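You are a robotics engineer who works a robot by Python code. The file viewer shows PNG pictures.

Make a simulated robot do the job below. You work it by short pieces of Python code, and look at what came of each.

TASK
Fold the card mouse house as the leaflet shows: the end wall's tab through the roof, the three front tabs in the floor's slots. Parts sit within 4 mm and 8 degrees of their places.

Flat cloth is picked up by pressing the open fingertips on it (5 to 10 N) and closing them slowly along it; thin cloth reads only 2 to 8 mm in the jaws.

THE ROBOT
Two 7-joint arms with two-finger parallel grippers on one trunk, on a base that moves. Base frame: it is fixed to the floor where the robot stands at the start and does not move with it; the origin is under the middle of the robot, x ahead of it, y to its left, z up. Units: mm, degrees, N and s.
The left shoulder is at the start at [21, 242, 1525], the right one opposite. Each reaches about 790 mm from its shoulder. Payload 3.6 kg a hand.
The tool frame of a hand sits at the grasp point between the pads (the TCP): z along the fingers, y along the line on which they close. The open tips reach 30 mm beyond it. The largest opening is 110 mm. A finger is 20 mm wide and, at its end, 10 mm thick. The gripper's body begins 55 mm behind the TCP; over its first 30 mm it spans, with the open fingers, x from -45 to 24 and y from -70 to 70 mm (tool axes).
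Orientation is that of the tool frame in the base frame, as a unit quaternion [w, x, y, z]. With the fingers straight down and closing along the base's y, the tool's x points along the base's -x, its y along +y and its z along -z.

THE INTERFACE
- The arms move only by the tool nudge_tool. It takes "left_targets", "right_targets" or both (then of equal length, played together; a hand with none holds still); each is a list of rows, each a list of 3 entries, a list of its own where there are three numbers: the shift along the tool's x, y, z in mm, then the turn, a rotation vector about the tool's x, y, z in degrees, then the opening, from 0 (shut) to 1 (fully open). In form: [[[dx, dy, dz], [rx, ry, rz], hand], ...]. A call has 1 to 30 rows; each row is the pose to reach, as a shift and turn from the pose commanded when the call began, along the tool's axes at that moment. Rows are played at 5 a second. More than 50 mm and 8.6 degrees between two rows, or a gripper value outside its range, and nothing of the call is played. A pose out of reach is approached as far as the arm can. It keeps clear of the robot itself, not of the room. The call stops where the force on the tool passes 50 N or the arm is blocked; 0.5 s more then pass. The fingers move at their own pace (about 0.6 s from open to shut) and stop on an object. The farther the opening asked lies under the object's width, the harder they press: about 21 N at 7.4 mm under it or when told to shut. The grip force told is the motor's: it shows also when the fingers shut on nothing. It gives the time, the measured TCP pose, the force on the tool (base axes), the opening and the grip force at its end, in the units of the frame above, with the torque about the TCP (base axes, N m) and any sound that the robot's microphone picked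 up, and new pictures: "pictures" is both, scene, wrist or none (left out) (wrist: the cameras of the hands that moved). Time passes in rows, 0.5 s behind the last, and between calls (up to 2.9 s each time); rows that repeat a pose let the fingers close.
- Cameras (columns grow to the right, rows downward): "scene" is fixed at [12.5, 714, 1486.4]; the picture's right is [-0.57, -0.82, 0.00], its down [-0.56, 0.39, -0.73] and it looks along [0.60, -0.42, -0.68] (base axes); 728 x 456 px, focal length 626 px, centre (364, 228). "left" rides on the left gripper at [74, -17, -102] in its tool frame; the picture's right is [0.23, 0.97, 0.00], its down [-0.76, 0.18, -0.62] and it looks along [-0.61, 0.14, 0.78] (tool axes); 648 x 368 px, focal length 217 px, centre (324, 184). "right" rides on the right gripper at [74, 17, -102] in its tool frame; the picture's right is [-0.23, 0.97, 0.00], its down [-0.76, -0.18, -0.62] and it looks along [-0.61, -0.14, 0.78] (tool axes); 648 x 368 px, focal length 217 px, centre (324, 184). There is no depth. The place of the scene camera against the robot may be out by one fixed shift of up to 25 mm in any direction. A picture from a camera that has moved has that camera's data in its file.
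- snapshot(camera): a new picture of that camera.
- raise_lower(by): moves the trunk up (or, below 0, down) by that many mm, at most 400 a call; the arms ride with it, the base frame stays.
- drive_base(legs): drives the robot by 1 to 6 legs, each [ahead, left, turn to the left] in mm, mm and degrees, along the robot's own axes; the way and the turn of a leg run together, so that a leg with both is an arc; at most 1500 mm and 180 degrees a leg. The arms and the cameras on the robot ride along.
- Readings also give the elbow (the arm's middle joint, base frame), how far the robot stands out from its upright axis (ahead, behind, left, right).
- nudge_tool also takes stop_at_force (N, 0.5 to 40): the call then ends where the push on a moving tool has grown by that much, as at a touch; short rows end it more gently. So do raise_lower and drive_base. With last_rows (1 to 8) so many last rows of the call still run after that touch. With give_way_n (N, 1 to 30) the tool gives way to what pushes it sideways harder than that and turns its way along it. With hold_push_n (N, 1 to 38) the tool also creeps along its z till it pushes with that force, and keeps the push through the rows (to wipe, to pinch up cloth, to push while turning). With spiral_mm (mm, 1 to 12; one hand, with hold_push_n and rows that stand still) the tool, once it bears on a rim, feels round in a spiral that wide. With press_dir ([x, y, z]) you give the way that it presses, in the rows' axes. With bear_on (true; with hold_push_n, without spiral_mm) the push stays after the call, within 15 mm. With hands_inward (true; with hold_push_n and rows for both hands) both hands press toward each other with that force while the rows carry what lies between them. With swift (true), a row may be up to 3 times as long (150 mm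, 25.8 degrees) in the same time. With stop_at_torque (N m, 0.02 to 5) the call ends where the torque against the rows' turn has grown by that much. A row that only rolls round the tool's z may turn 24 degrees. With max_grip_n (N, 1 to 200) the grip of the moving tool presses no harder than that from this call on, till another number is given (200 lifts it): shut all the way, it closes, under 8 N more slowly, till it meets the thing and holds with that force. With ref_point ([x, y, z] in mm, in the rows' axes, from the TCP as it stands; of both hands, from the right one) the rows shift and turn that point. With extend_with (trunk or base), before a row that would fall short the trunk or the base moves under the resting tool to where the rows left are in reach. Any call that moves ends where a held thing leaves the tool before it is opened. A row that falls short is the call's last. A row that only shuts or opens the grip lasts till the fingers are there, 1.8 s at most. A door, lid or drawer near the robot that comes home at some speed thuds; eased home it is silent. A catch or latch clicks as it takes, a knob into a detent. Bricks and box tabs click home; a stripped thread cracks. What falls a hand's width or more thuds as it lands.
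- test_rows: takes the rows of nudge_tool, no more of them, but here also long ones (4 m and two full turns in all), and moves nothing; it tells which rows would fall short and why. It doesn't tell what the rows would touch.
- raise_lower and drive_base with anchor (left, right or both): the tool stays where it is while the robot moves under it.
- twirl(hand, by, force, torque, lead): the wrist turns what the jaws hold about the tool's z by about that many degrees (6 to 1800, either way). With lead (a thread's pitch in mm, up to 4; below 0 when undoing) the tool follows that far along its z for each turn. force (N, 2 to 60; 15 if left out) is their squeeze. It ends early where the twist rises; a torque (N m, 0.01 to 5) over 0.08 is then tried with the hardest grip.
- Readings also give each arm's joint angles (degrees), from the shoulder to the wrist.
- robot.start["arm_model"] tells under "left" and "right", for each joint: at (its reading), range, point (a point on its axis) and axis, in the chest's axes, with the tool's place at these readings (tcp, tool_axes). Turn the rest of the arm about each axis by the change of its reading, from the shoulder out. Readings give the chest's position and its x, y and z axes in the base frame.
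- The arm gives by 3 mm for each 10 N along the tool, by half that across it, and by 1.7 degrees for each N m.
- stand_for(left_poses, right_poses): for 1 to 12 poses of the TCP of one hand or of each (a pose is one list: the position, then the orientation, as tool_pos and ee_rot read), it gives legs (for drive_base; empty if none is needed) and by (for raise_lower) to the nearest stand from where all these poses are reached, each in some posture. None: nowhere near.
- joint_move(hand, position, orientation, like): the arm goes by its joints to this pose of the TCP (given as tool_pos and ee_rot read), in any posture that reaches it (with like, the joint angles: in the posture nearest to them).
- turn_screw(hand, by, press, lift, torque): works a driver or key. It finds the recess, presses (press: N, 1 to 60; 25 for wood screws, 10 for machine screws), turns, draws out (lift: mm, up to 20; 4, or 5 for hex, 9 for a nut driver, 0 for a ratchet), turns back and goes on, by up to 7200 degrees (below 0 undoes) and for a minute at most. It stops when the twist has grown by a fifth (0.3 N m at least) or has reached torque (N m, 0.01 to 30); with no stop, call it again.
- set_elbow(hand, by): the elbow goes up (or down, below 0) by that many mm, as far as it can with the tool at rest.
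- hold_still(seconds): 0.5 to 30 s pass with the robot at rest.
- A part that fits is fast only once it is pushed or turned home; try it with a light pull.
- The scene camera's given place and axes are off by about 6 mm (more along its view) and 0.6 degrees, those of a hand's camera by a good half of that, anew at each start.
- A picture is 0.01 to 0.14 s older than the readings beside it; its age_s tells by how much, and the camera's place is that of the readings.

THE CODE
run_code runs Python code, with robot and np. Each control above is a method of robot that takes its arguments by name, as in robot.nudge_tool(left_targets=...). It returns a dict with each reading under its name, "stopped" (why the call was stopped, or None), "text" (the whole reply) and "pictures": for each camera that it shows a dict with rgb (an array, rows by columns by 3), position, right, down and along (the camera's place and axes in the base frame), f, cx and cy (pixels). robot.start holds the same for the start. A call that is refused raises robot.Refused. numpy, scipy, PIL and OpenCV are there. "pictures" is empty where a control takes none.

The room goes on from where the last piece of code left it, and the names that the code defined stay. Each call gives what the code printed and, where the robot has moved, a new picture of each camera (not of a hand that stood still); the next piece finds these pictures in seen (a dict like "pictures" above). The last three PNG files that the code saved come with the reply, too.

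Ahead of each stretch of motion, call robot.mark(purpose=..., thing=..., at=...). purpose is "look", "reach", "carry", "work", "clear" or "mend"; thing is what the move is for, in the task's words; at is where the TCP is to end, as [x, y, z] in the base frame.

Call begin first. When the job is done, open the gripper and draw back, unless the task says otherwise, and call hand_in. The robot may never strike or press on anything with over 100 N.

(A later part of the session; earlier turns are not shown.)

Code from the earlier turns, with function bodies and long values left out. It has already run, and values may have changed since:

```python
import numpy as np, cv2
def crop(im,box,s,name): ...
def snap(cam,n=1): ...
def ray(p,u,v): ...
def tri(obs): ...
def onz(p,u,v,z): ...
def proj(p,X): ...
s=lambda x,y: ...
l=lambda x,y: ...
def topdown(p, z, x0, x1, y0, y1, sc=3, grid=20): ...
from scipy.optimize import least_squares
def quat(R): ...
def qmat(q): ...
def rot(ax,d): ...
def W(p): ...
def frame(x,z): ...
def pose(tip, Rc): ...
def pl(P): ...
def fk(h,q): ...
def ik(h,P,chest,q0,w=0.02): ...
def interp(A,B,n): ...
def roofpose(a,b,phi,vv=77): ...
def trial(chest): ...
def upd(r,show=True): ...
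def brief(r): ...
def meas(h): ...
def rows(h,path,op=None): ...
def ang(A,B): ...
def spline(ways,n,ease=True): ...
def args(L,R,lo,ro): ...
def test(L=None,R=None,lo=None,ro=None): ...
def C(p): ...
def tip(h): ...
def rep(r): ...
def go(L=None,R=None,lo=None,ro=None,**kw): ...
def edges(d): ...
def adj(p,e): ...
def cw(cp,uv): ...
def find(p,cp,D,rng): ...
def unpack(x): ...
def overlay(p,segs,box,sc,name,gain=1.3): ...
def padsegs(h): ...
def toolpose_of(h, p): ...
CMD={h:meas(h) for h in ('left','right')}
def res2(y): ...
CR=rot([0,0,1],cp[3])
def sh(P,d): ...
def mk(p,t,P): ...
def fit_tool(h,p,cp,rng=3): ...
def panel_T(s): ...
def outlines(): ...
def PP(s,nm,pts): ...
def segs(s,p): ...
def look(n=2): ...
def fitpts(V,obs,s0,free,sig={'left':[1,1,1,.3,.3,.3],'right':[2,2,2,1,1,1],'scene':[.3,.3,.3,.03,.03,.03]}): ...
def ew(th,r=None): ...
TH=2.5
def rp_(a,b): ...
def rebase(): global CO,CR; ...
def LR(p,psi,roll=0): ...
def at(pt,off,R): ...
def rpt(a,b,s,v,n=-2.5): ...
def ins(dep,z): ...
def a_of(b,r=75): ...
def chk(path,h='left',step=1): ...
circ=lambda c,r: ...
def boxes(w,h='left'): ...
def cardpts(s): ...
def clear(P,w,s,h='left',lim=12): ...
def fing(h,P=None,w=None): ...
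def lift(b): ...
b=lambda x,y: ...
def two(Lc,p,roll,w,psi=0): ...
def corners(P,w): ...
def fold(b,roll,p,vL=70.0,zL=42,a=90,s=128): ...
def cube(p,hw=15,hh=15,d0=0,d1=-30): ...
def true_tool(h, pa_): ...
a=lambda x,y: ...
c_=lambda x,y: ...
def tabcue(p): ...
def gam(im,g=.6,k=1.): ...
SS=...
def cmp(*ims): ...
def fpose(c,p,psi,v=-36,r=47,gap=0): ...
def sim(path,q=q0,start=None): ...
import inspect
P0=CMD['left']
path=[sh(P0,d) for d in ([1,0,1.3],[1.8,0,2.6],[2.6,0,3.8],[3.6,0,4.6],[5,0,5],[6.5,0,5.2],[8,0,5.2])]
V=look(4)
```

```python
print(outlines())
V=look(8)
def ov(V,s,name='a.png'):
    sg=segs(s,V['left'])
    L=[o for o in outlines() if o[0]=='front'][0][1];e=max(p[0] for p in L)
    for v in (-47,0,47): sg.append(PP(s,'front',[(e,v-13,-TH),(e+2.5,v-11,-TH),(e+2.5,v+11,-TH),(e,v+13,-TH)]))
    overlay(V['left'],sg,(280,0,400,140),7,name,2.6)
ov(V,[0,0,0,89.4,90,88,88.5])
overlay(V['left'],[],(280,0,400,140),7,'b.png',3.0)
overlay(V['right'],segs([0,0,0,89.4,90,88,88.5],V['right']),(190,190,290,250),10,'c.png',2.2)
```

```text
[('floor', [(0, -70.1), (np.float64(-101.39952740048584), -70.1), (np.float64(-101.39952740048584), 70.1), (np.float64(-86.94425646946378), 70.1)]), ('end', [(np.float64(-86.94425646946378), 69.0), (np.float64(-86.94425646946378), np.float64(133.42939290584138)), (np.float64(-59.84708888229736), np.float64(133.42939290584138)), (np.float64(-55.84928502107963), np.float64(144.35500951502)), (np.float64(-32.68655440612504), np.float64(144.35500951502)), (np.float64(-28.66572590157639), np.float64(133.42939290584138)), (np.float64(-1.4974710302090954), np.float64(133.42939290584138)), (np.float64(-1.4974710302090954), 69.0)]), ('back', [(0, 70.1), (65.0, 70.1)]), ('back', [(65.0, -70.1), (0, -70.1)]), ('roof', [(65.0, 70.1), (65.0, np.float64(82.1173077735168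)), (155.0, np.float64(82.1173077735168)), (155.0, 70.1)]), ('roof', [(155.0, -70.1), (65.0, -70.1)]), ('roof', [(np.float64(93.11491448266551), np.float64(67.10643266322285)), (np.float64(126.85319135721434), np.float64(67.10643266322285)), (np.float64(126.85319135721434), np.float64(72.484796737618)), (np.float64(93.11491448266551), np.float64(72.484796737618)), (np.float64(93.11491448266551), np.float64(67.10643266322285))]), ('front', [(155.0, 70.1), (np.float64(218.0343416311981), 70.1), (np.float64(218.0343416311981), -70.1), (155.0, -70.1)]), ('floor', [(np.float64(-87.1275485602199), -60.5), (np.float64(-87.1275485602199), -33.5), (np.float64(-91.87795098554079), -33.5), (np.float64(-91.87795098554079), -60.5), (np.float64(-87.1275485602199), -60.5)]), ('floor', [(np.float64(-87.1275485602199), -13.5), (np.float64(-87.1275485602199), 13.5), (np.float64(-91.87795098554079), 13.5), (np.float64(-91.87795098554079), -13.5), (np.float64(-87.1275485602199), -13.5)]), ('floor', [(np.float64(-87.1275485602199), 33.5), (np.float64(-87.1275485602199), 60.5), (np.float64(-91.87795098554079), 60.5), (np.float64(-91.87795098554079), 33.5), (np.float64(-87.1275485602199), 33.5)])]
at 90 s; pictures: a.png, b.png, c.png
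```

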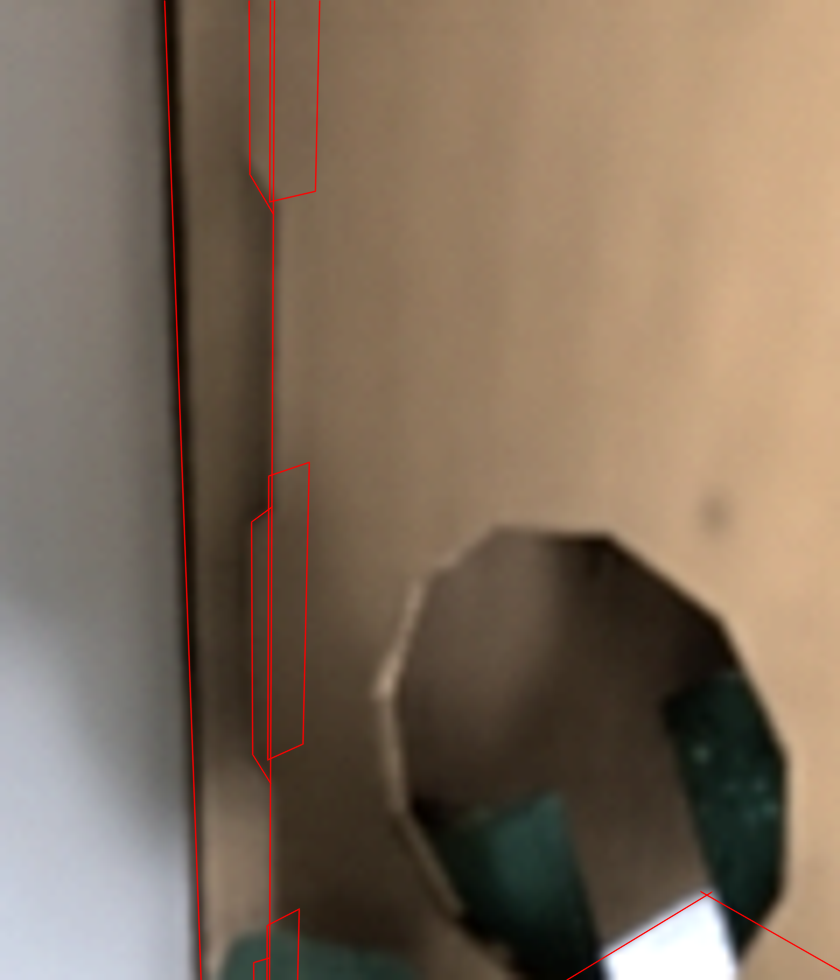

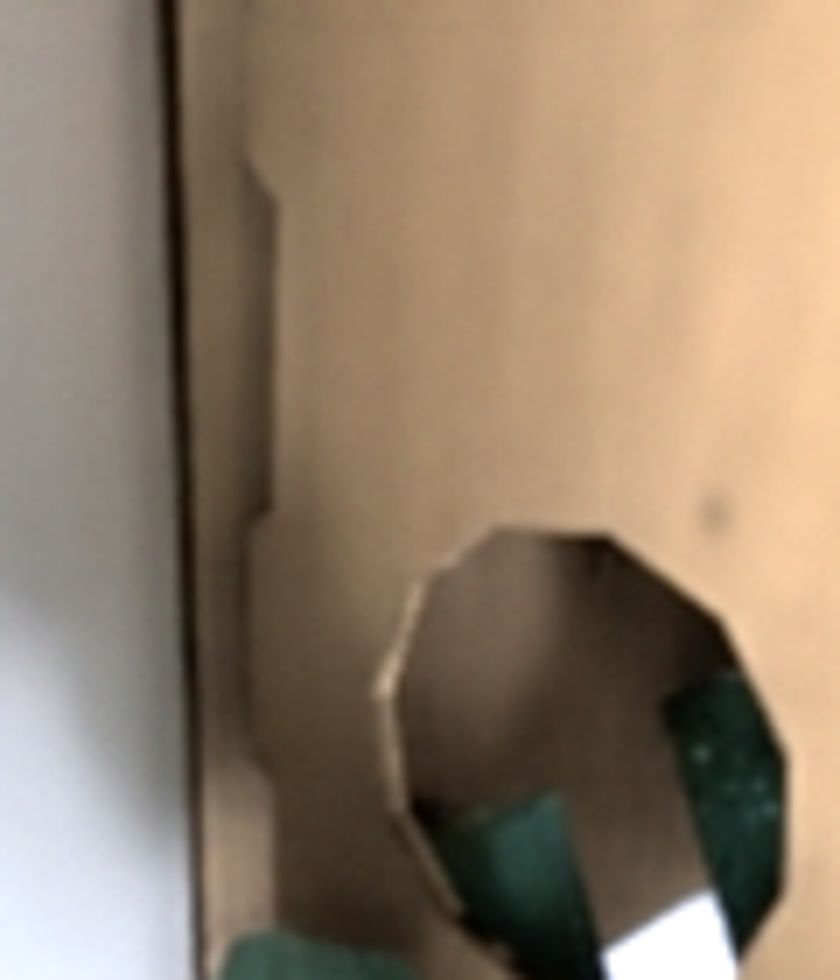

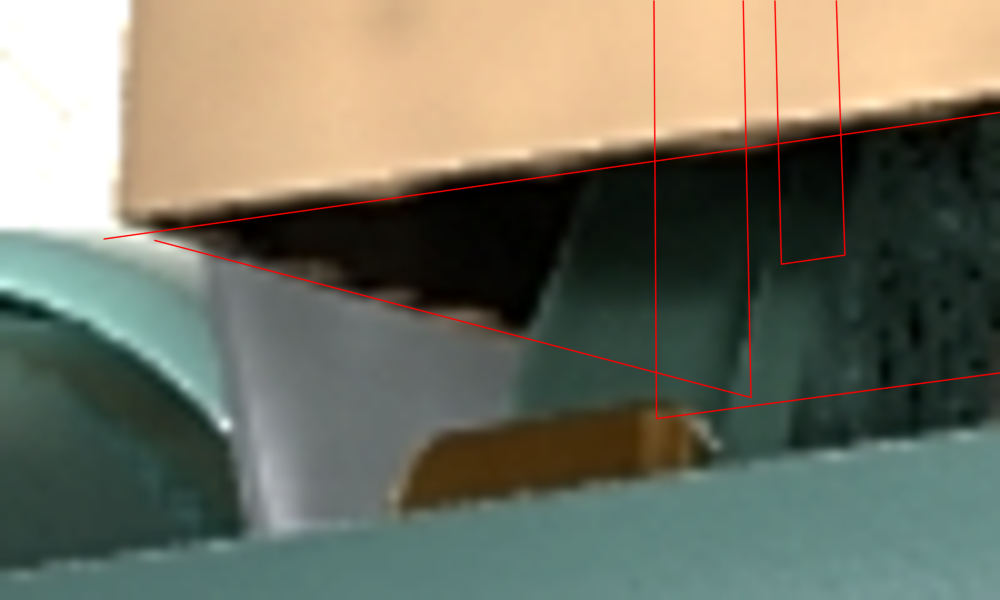

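```python
P0=CMD['left']
path=[sh(P0,d) for d in ([1.2,0,-.8],[2.2,0,-1.8],[2.9,0,-3],[3.3,0,-4.2],[3.6,0,-5.4],[3.8,0,-6.6])]
r=go(L=path,lo=0,stop_at_force=7)
print(r['text'])
print(tip('left'),tip('right'))
V=look(6)
SS[3:7]=[90,90,90,90]
ov(V,SS)
overlay(V['left'],[],(280,0,400,140),7,'b.png',3.0)
overlay(V['right'],segs(SS,V['right']),(190,190,290,250),10,'c.png',2.2)
```

```text
>> left joints allow a turn about the tool's z of: [240.0, -240.0]
left tip [-98.29 -32.03  15.99] F [-3.32 -0.79  3.3 ] M [-0.05 -0.06  0.  ] w 0.0 16.6 err [-0.92 -1.15  0.6 ] 0.2 
    q [  57.   30. -113.  123.   20.  -91.   29.] elb [ 406.  307. 1055.]
right tip [-46.11 -25.29  10.22] F [ 0.57 -0.42 14.5 ] M [0.29 0.06 0.01] w 37.9 0.0 err [ 1.77 -0.85  2.1 ] 1.3 
    q [ 26.  24. -53.  92.  86. -51. 140.] elb [ 309. -412.  975.]
time: 91.1
left_tool_pos: [464.1, -18.9, 837.8]
left_ee_rot: [0.31, 0.781, 0.504, 0.201]
left_contact_force: [-3.4, -0.3, 3.3]
left_moment: [-0.06, -0.05, 0.0]
left_grip_width: 0.0
left_grip_force: 16.6
left_joint angles: [56.9, 29.5, -112.8, 122.6, 20.1, -90.7, 28.9]
left_elbow: [405.7, 307.3, 1055.4]
right_tool_pos: [532.2, -52.9, 826.9]
right_ee_rot: [-0.31, 0.663, 0.582, 0.355]
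right_contact_force: [0.5, -0.5, 14.5]
right_still pressing with: 14
right_moment: [0.3, 0.02, 0.01]
right_grip_width: 37.9
right_grip_force: 0.0
right_joint angles: [26.4, 24.2, -53.3, 92.5, 86.3, -51.1, 139.8]
right_elbow: [309.3, -412.3, 975.0]
left joints allow a turn about the tool's z of: [240.0, -240.0]
trunk travel left (down, up): [-359.0, 404.0]
robot x, y, heading: [136.8, -65.4, -0.1]
stands out: [448.0, 304.0, 441.0, 424.0]
chest position: [170.8, -65.2, 1246.5]
chest axes: [[0.9951, -0.0001, -0.0986], [0.0001, 1.0, 0.0001], [0.0986, -0.0001, 0.9951]]
[-98.29 -32.03  15.99] [-46.11 -25.29  10.22]
at 91 s; pictures: scene, left, a.png, b.png, c.png
```

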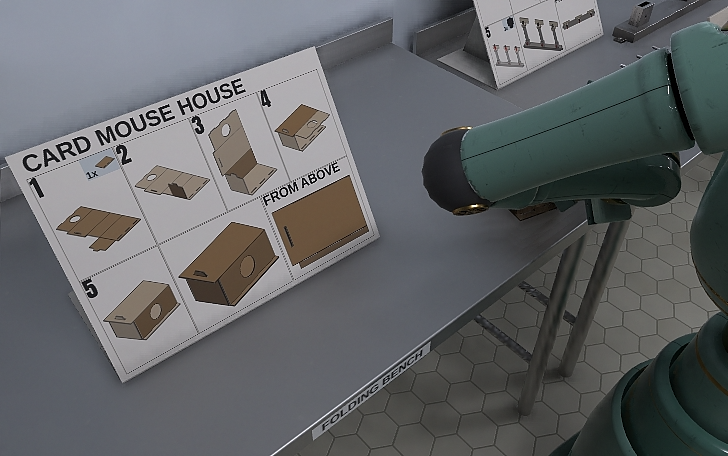

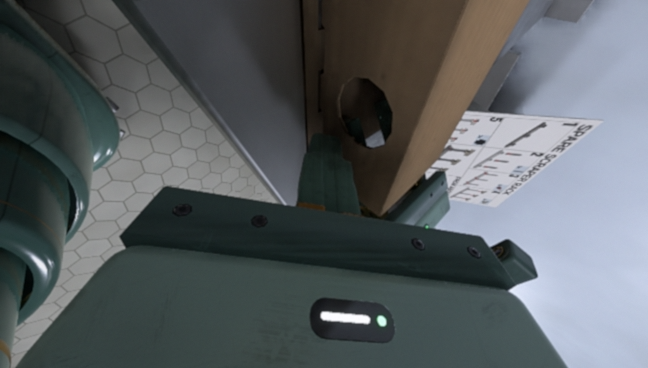

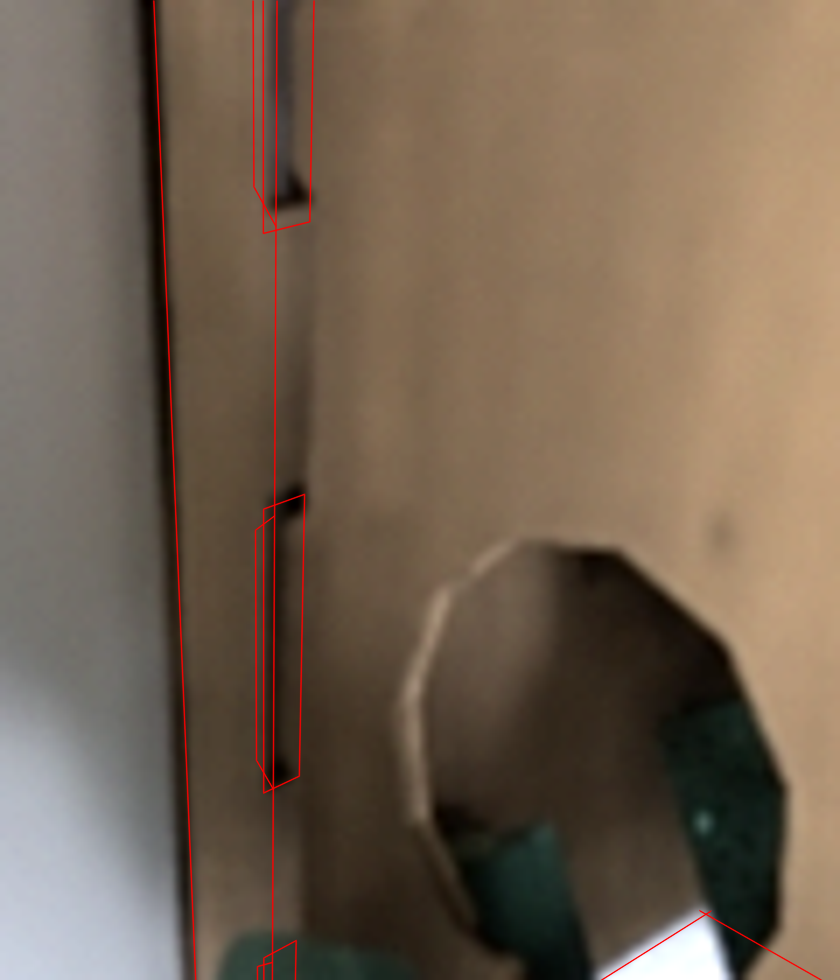

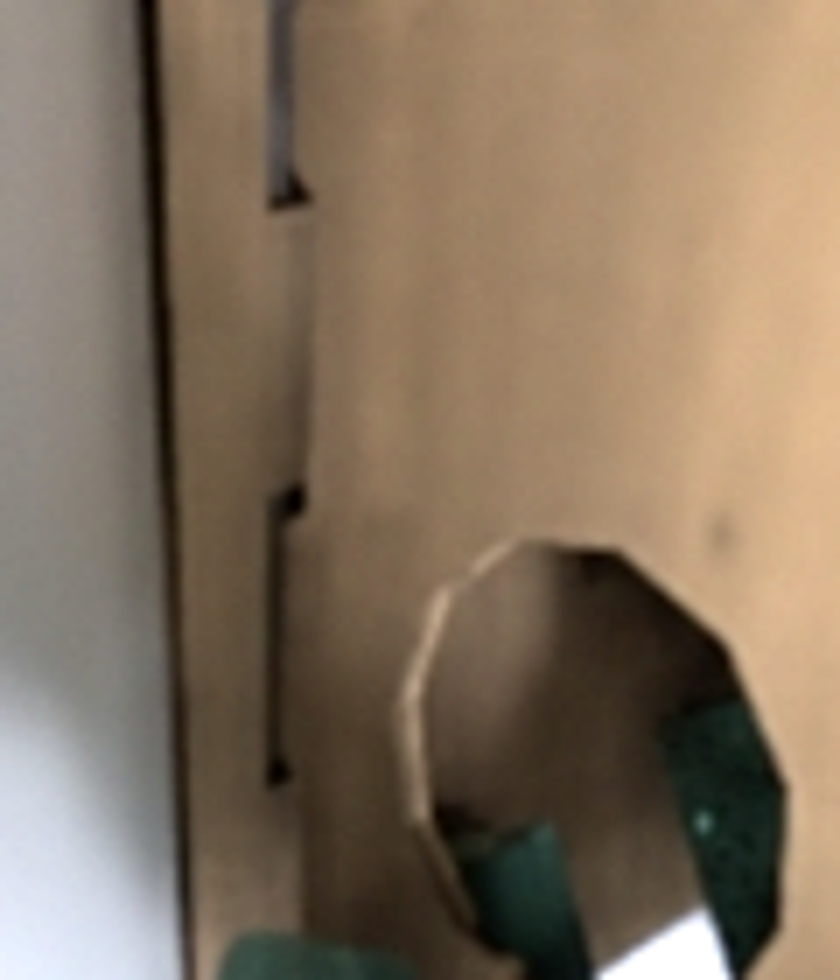

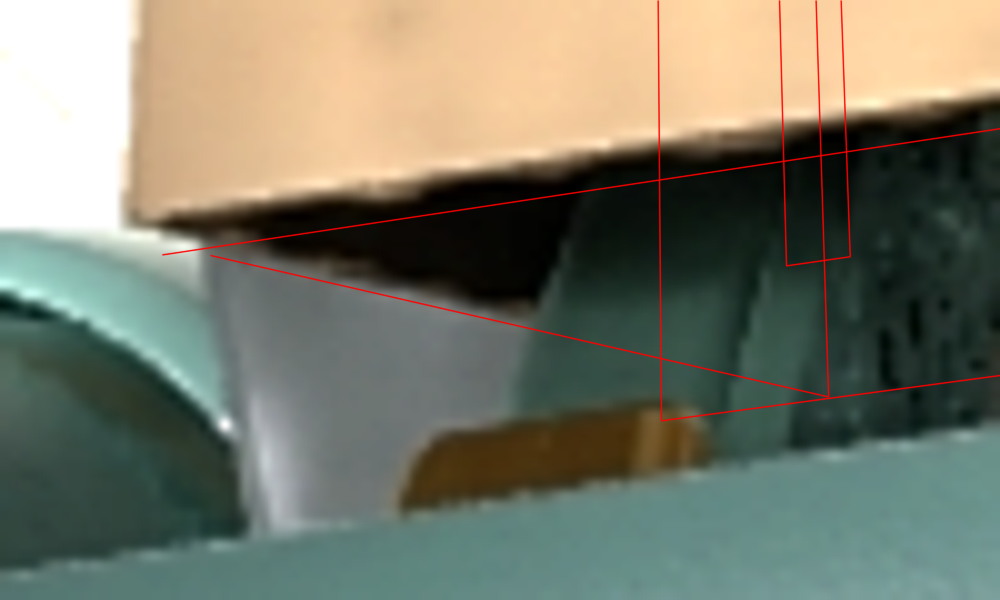

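```python
P0=CMD['left']
path=[sh(P0,d) for d in ([-.4,0,-.6],[-.8,0,-1.3],[-1.1,0,-2],[-1.3,0,-2.8])]
r=go(L=path,lo=0,stop_at_force=7)
print(tip('left'),tip('right'))
V=look(6)
overlay(V['left'],[],(280,0,400,140),7,'b.png',3.0)
overlay(V['right'],segs(SS,V['right']),(190,190,290,250),10,'c.png',2.2)
```

```text
>> left joints allow a turn about the tool's z of: [240.0, -240.0]
left tip [-98.4  -32.11  13.65] F [-0.86 -0.33  2.3 ] M [ 0.02 -0.04  0.06] w 0.0 16.6 err [ 0.29 -1.26  1.1 ] 0.1 
    q [  56.   29. -113.  122.   20.  -90.   29.] elb [ 402.  304. 1056.]
right tip [-46.02 -25.18  10.22] F [ 0.47  0.27 14.4 ] M [0.26 0.07 0.02] w 37.9 0.0 err [ 1.85 -0.74  2.1 ] 1.3 
    q [ 26.  24. -53.  92.  86. -51. 140.] elb [ 309. -412.  975.]
[-98.4  -32.11  13.65] [-46.02 -25.18  10.22]
at 92 s; pictures: scene, left, b.png, c.png
```

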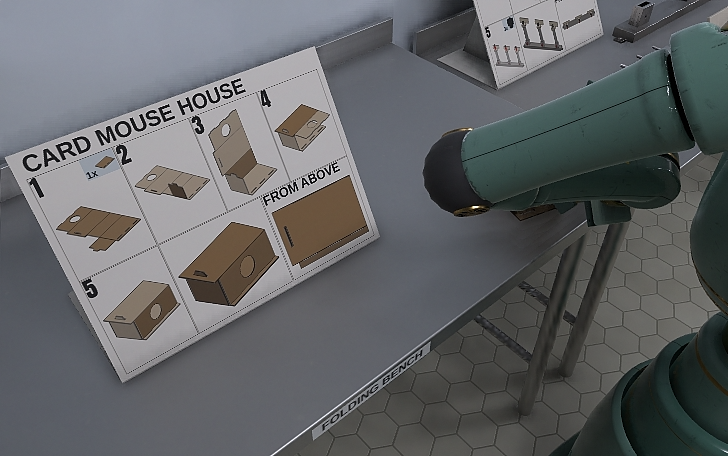

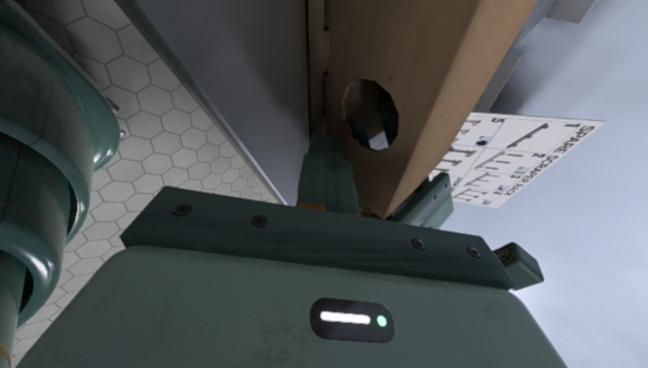

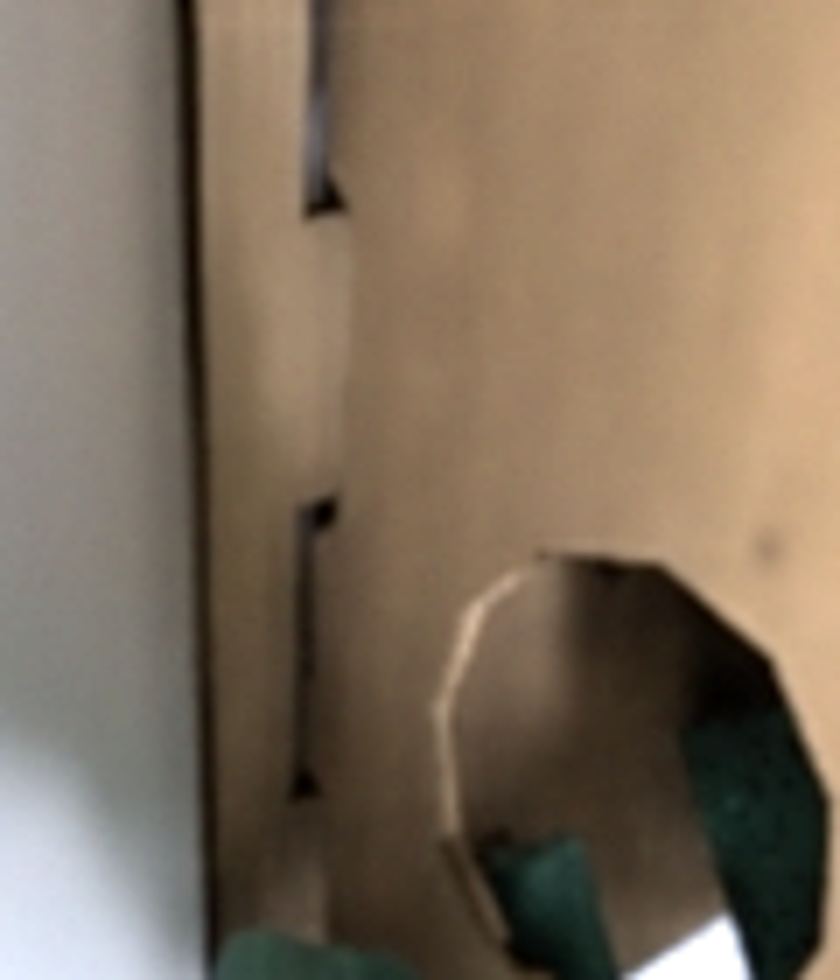

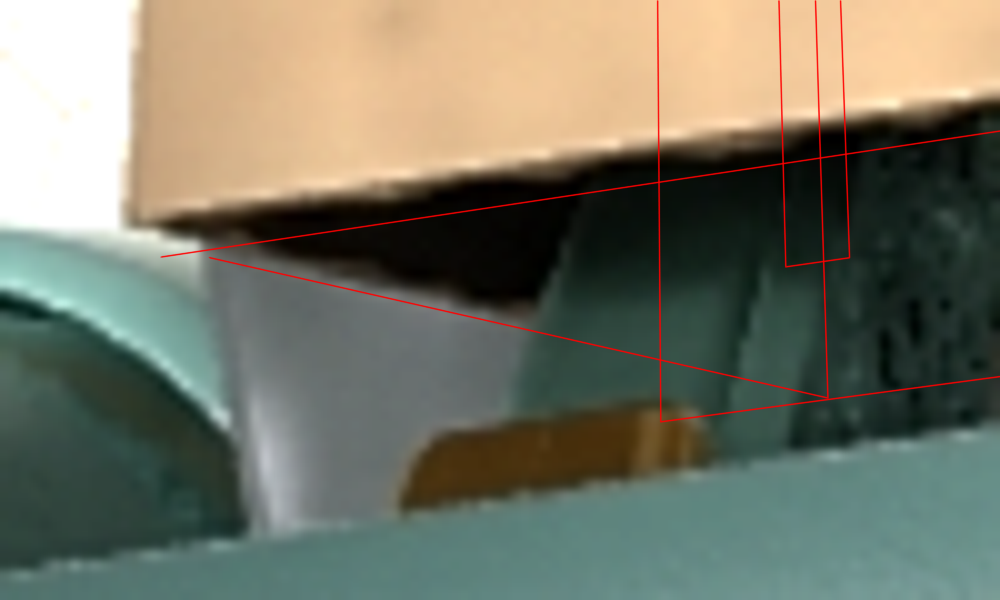

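```python
P0=CMD['left']
path=[sh(P0,d) for d in ([-.4,0,-.4],[-.8,0,-.8],[-1.1,0,-1.2])]
r=go(L=path,lo=0,stop_at_force=7)
print(tip('left'),tip('right'))
V=look(6)
overlay(V['left'],[],(280,0,400,140),7,'b.png',3.0)
overlay(V['right'],segs(SS,V['right']),(190,190,290,250),10,'c.png',2.2)
```

```text
>> left joints allow a turn about the tool's z of: [240.0, -240.0]
left tip [-100.24  -32.21   11.83] F [-2.05 -0.5   0.9 ] M [-0.02 -0.03  0.04] w 0.0 16.8 err [-0.42 -1.32  0.5 ] 0.0 
    q [  56.   29. -113.  122.   19.  -90.   29.] elb [ 407.  306. 1054.]
right tip [-46.02 -25.18  10.12] F [-0.1  -0.72 13.7 ] M [0.29 0.09 0.02] w 37.7 0.0 err [ 1.85 -0.74  2.  ] 1.3 
    q [ 26.  24. -53.  92.  86. -51. 140.] elb [ 309. -412.  975.]
[-100.24  -32.21   11.83] [-46.02 -25.18  10.12]
at 93 s; pictures: scene, b.png, c.png
```

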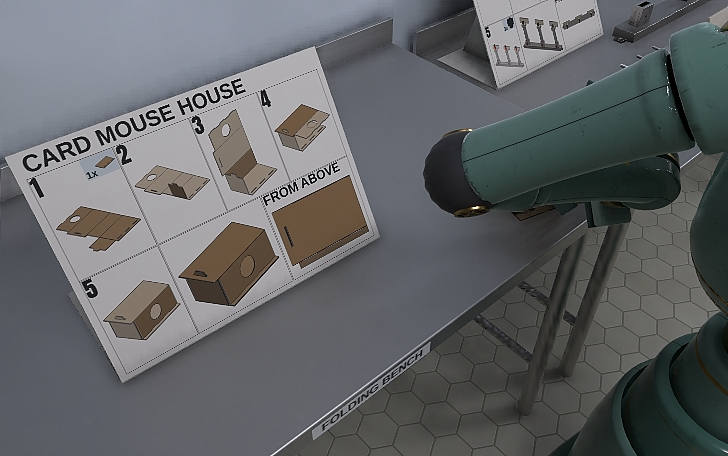

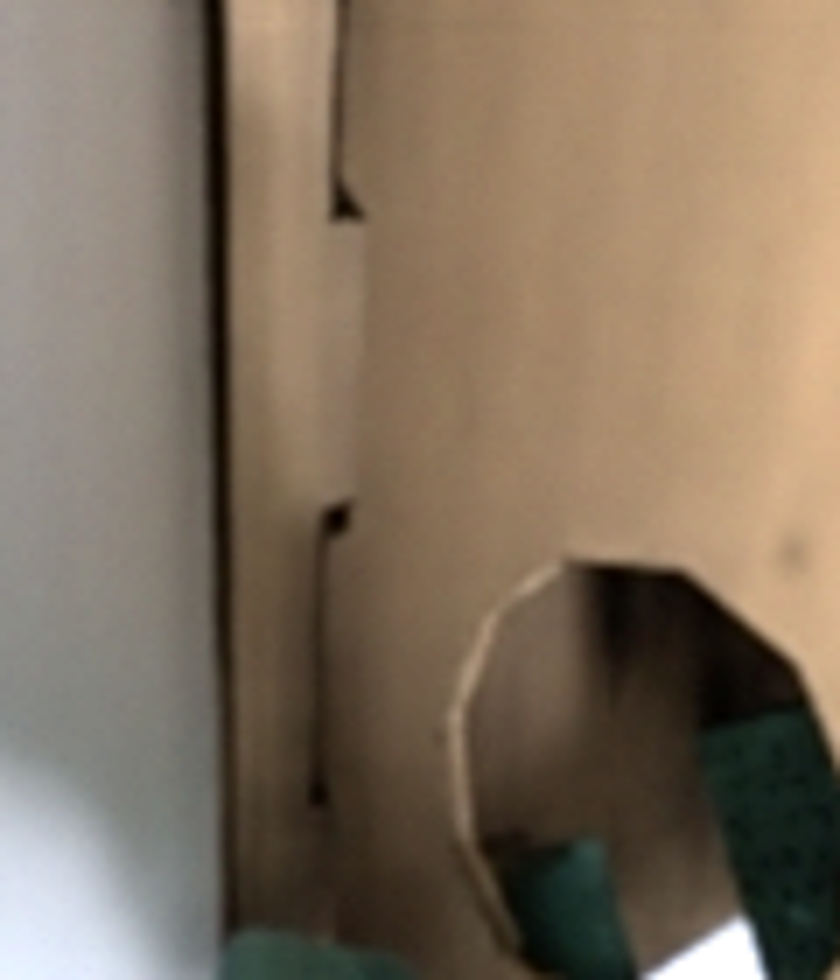

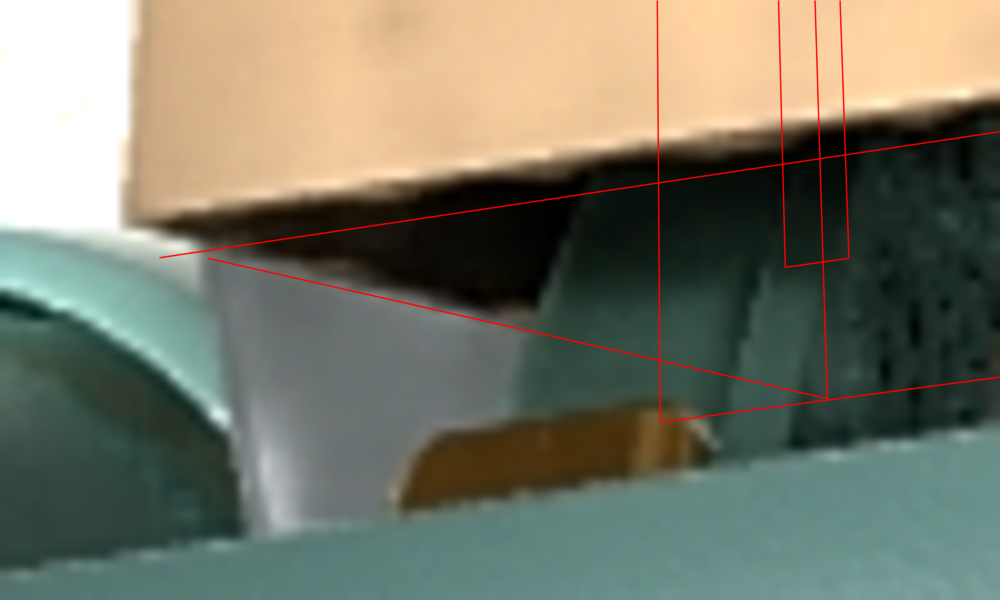

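```python
V=look(10)
s=[0,0,0,90,90,88.6,91.6]
R_,t_=panel_T(s)['front']
def onwall(uv,n=-TH):
    p=V['left'];d=np.array(p['along'])+np.array(p['right'])*(uv[0]-p['cx'])/p['f']+np.array(p['down'])*(uv[1]-p['cy'])/p['f']
    o=R_.T@(np.array(p['position'])-t_);d=R_.T@d;return o+d*(n-o[2])/d[2]
overlay(V['left'],[],(300,60,420,170),8,'b.png',3.0)
ov(V,s)
pts=[(565,560),(490,610),(450,715),(455,845),(510,955),(685,575),(795,660)]
X=np.array([onwall((280+a/7,b/7)) for a,b in pts]);print(X)
f=lambda x:np.linalg.norm(X[:,:2]-x[:2],axis=1)-x[2]
rr=least_squares(f,[187,0,20]);print(rr.x,rr.fun)
print(C(PP(s,'front',(rr.x[0],rr.x[1],-TH))[0]))
overlay(V['right'],[],(0,40,230,230),5,'c.png',1.8)
```

```text
[[194.24  19.1   -2.5 ]
 [200.79  13.01  -2.5 ]
 [203.81   3.01  -2.5 ]
 [201.67  -8.4   -2.5 ]
 [193.75 -15.79  -2.5 ]
 [183.84  21.66  -2.5 ]
 [174.    19.51  -2.5 ]]
[183.86   1.69  20.22] [ 0.05  0.15 -0.22  0.25 -0.14 -0.24  0.16]
[-91.12   1.69  38.88]
at 93 s; pictures: b.png, a.png, c.png
```

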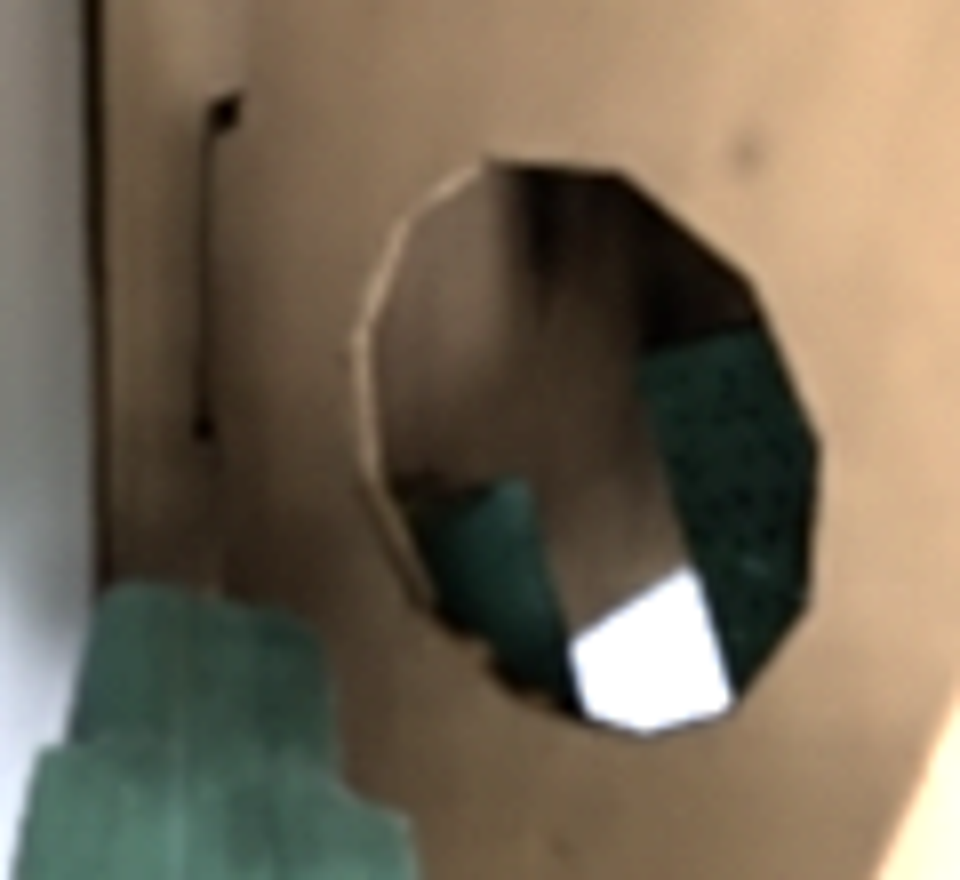

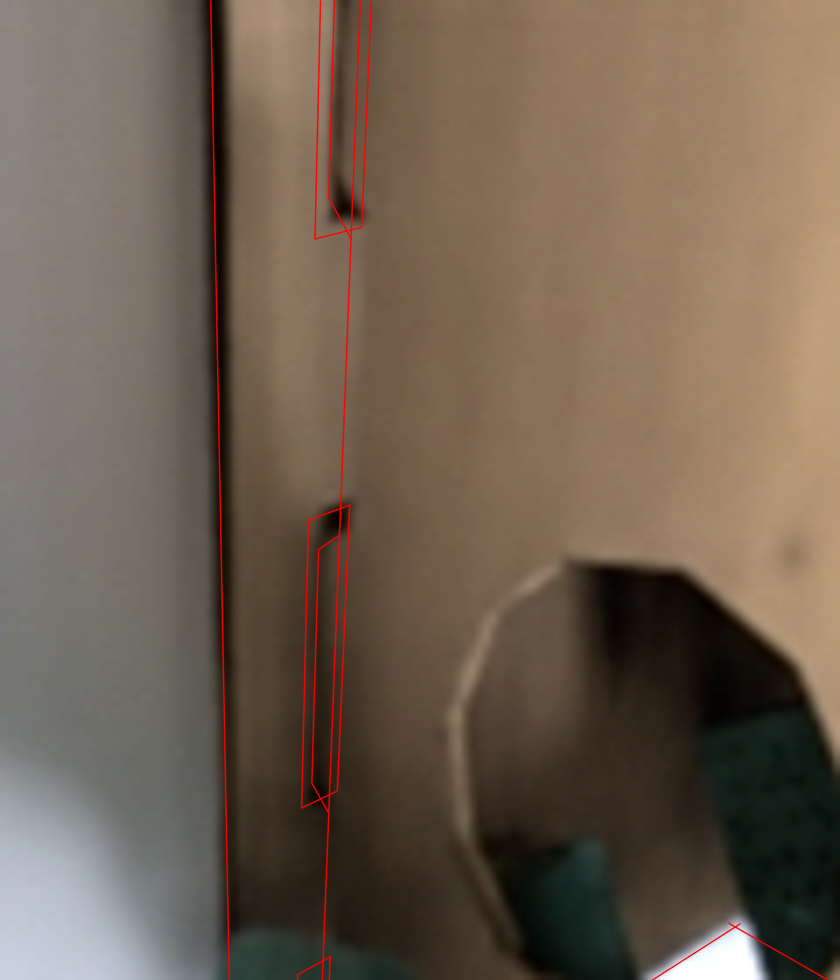

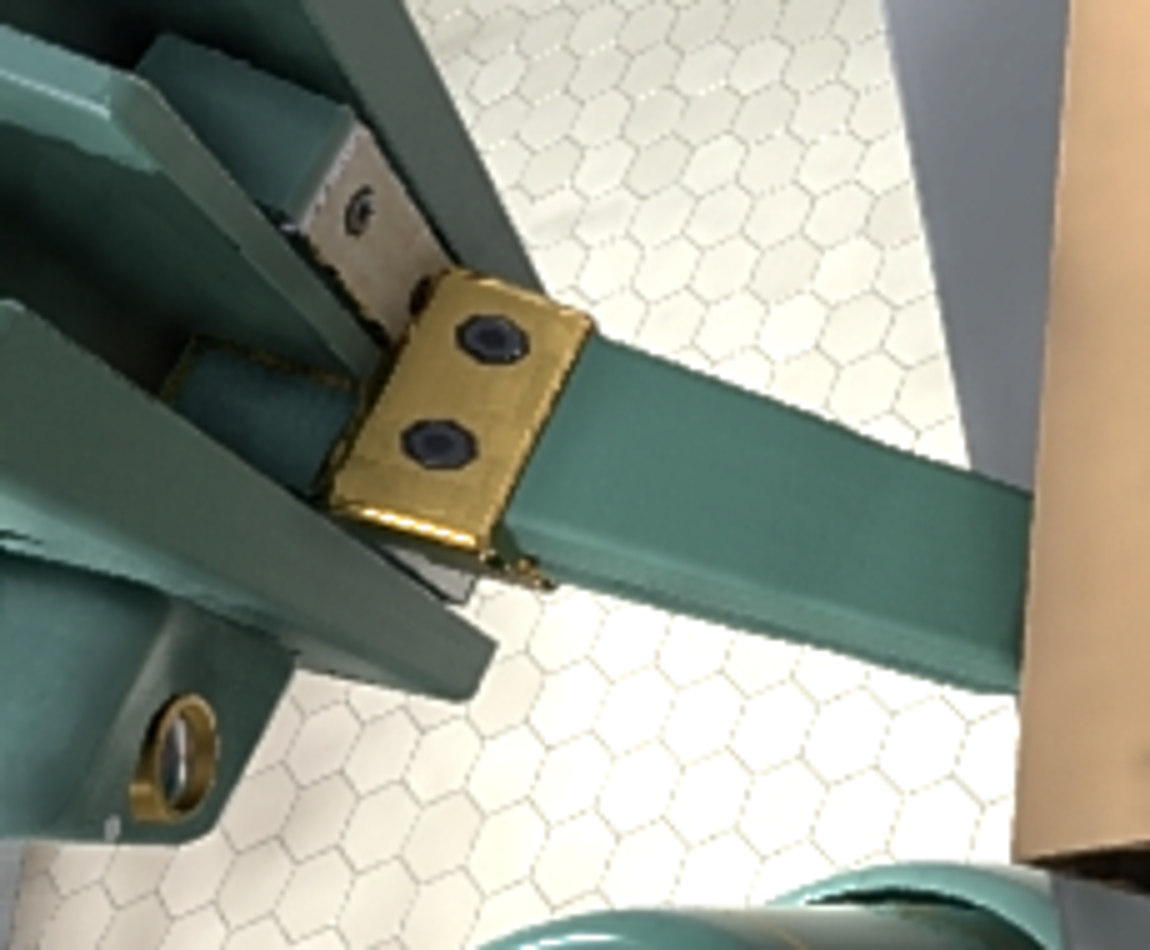

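```python
g=np.linspace(-10,10,81)
FP=np.array([(x,y,0) for x in g for y in g]+[(x,10,-z) for x in g for z in np.arange(0,20,.5)]+[(sx*10,y,-z) for sx in(-1,1) for y in g for z in np.arange(0,20,.5)])
def inhole(v,z):
    a=np.arctan2(z-38.7,v-1);rad=np.hypot(z-38.7,v-1);a=(a%(np.pi/6))-np.pi/12
    return rad*np.cos(a)<20*np.cos(np.pi/12)
def sup(v,z,R):
    X=FP@R.T+[0,v,z];m=~inhole(X[:,1],X[:,2]);i=np.argmax(np.where(m,X[:,0],-99));return X[i,0],FP[i],X[i]
P0=CMD['left'];t0=C(P0[0]+30*P0[1][:,2]);Rc0=CR.T@P0[1];print(t0,Rc0)
s0=sup(-32.2,11.8,Rc0)[0]
ways=[(-26,12,47),(-19,12.2,48),(-12,12.8,49),(-7,14,50),(-4,16,51),(-2.5,18,52),(-2,19.5,52)]
path=[]
for v,z,p in ways:
    Rc=LR(p,74)@LR(47,74).T@Rc0;s_=sup(v,z,Rc);print(v,z,np.round(s_[0],1),s_[1],s_[2])
    path.append(pose(np.array([t0[0]+s0-s_[0],v+1,z]),Rc))
print(clear(path[-1],0,s,'left',12));test(path,None,0,None)
```

```text
[-99.83 -30.89  11.33] [[ 0.28  0.7   0.66]
 [ 0.96 -0.2  -0.19]
 [ 0.    0.68 -0.73]]
-26 12 9.8 [10. 10.  0.] [  9.77 -18.41  18.86]
-19 12.2 9.9 [10. 10.  0.] [  9.88 -11.44  18.93]
-12 12.8 10.0 [10. 10.  0.] [ 9.99 -4.47 19.4 ]
-7 14 8.3 [4.25 9.75 0.  ] [ 8.33 -4.98 20.3 ]
-4 16 6.9 [10.   5.5  0. ] [ 6.86  4.43 19.49]
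-2.5 18 5.5 [-7.5 10.   0. ] [  5.48 -11.88  24.18]
-2 19.5 4.9 [-9.5 10.   0. ] [  4.93 -13.31  25.68]
{'f-/front': 1.9, 'f-/floor': 11.2, 'f+/front': -3.5, 'f+2/front': 4.4}
every row is in reach
at 93 s; pictures: scene
```

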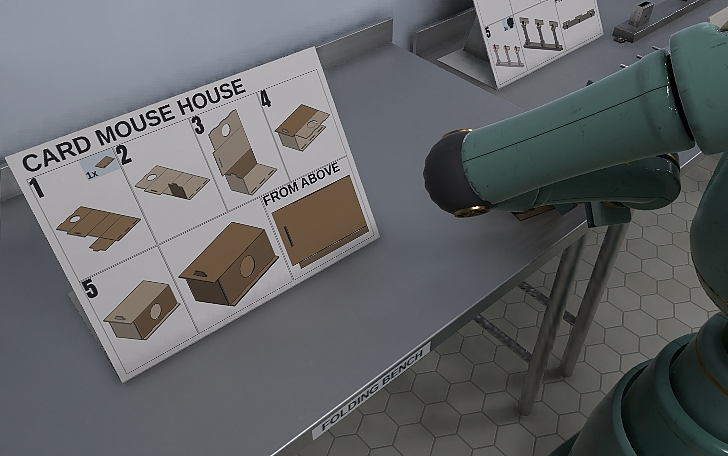

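```python
ways=[(-27,12,47),(-19,12.2,48),(-12,12.6,49),(-6,13.5,50),(-2,15.2,51),(0,17.2,52),(.5,19,52)]
path=[]
for v,z,p in ways:
    Rc=LR(p,74)@LR(47,74).T@Rc0;s_=sup(v,z,Rc);print(v,z,np.round(s_[0],1),s_[1],s_[2])
    path.append(pose(np.array([t0[0]+s0-s_[0],v+1.4,z]),Rc))
mk('work','front wall tabs into the floor slots',path[-1])
r=go(L=path,lo=0,stop_at_force=7)
V=look(6)
overlay(V['left'],[],(260,0,440,200),5,'b.png',3.0)
overlay(V['right'],segs(SS,V['right']),(190,190,290,250),10,'c.png',2.2)
```

```text
-27 12 9.8 [10. 10.  0.] [  9.77 -19.41  18.86]
-19 12.2 9.9 [10. 10.  0.] [  9.88 -11.44  18.93]
-12 12.6 10.0 [10. 10.  0.] [ 9.99 -4.47 19.2 ]
-6 13.5 8.8 [10.    8.25  0.  ] [ 8.82  1.87 18.83]
-2 15.2 8.3 [10.   7.5  0. ] [ 8.35  6.   19.95]
0 17.2 6.9 [10.   5.5  0. ] [ 6.92  8.41 20.61]
0.5 19 5.0 [10.  3.  0.] [ 5.03  9.46 20.86]
>> left joints allow a turn about the tool's z of: [230.0, -240.0]
left tip [-95.62   0.84  19.88] F [-1.19 -0.88  1.5 ] M [-0.02  0.03  0.  ] w 0.0 16.0 err [-0.58 -0.99  0.83] 0.2 
    q [  62.   35. -114.  125.   26.  -86.   25.] elb [ 413.  332. 1082.]
right tip [-45.89 -25.14  10.16] F [-0.3   0.66 13.8 ] M [ 0.27  0.08 -0.02] w 37.7 0.0 err [ 1.95 -0.72  2.  ] 1.4 
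    q [ 26.  24. -53.  92.  86. -51. 140.] elb [ 309. -412.  975.]
at 95 s; pictures: scene, left, b.png, c.png
```

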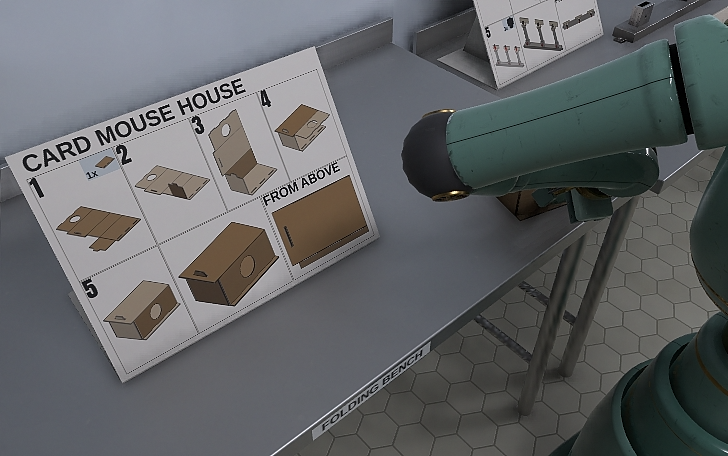

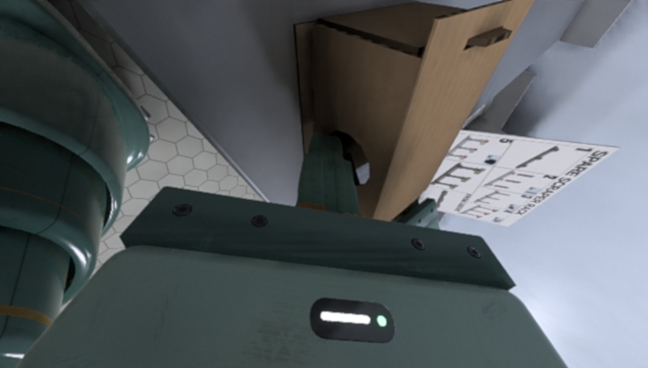

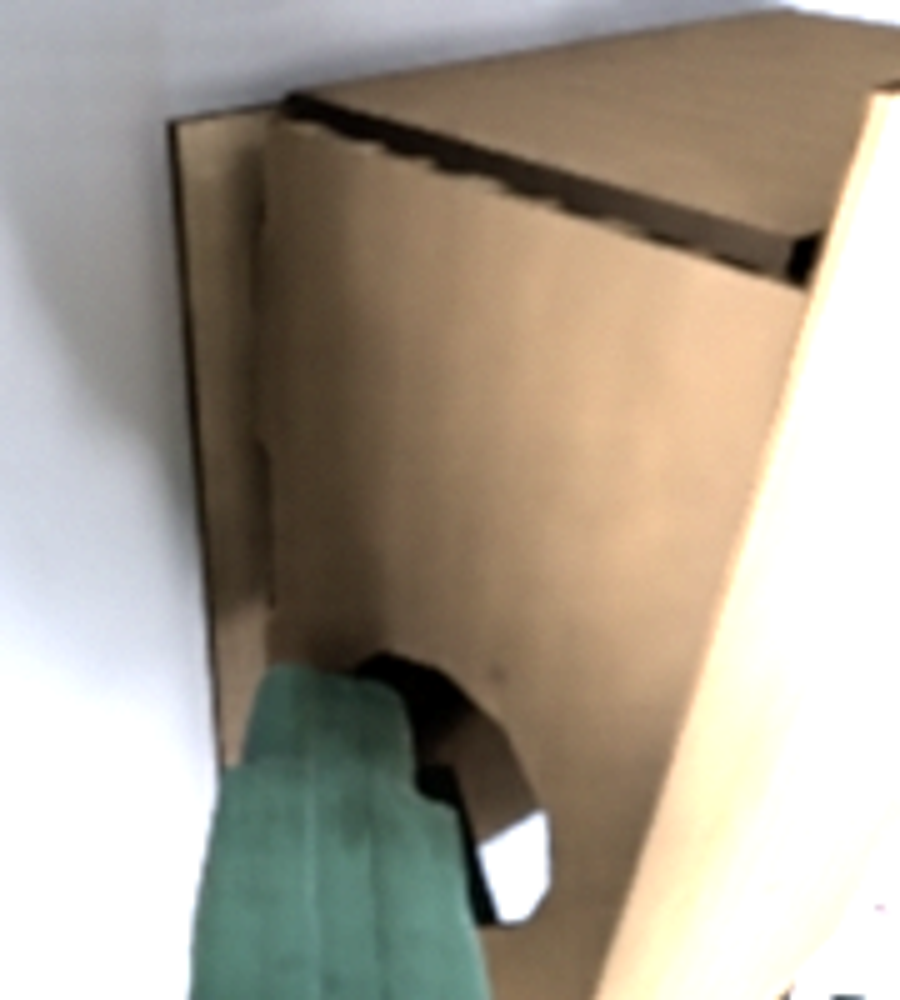

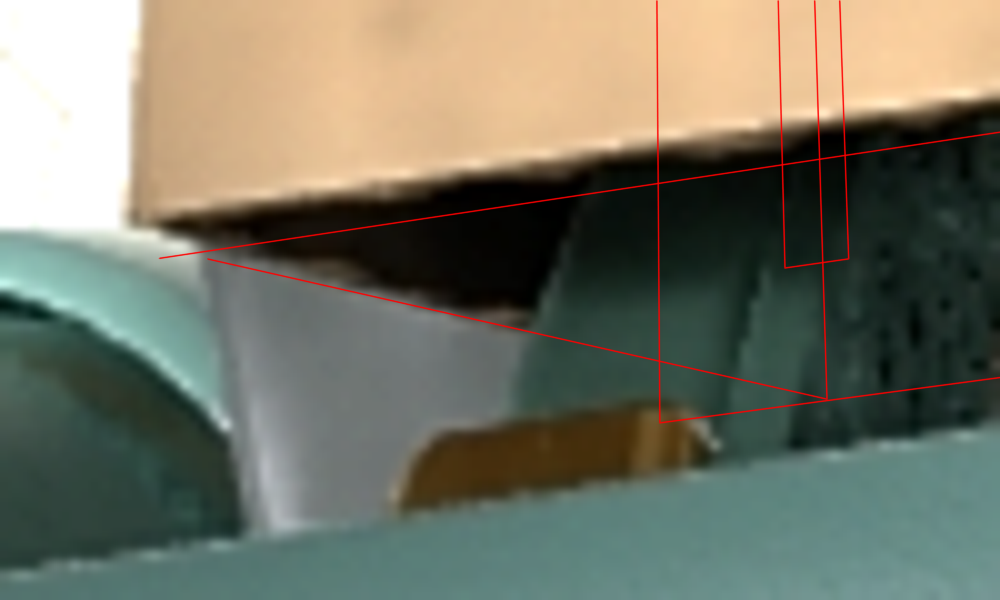

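```python
P0=CMD['left']
path=[sh(P0,d) for d in ([.9,0,0],[1.6,0,-.2],[1.9,0,-1])]
r=go(L=path,lo=0,stop_at_force=7)
V=look(6)
overlay(V['left'],[],(280,10,400,150),7,'b.png',3.0)
overlay(V['right'],segs(SS,V['right']),(190,190,290,250),10,'c.png',2.2)
```

```text
>> left joints allow a turn about the tool's z of: [230.0, -240.0]
>> heard: click, click, click
left tip [-93.26   0.16  17.08] F [-1.08  1.16  2.8 ] M [ 0.05 -0.03  0.01] w 0.0 17.3 err [-0.26 -1.68 -1.07] 0.5 
    q [  62.   34. -114.  125.   26.  -85.   25.] elb [ 411.  331. 1084.]
right tip [-46.02 -25.18  10.22] F [ 0.62  0.6  14.4 ] M [ 0.28  0.07 -0.02] w 37.7 0.0 err [ 1.85 -0.74  2.1 ] 1.3 
    q [ 26.  24. -53.  92.  86. -51. 140.] elb [ 309. -412.  975.]
at 96 s; pictures: scene, b.png, c.png
```

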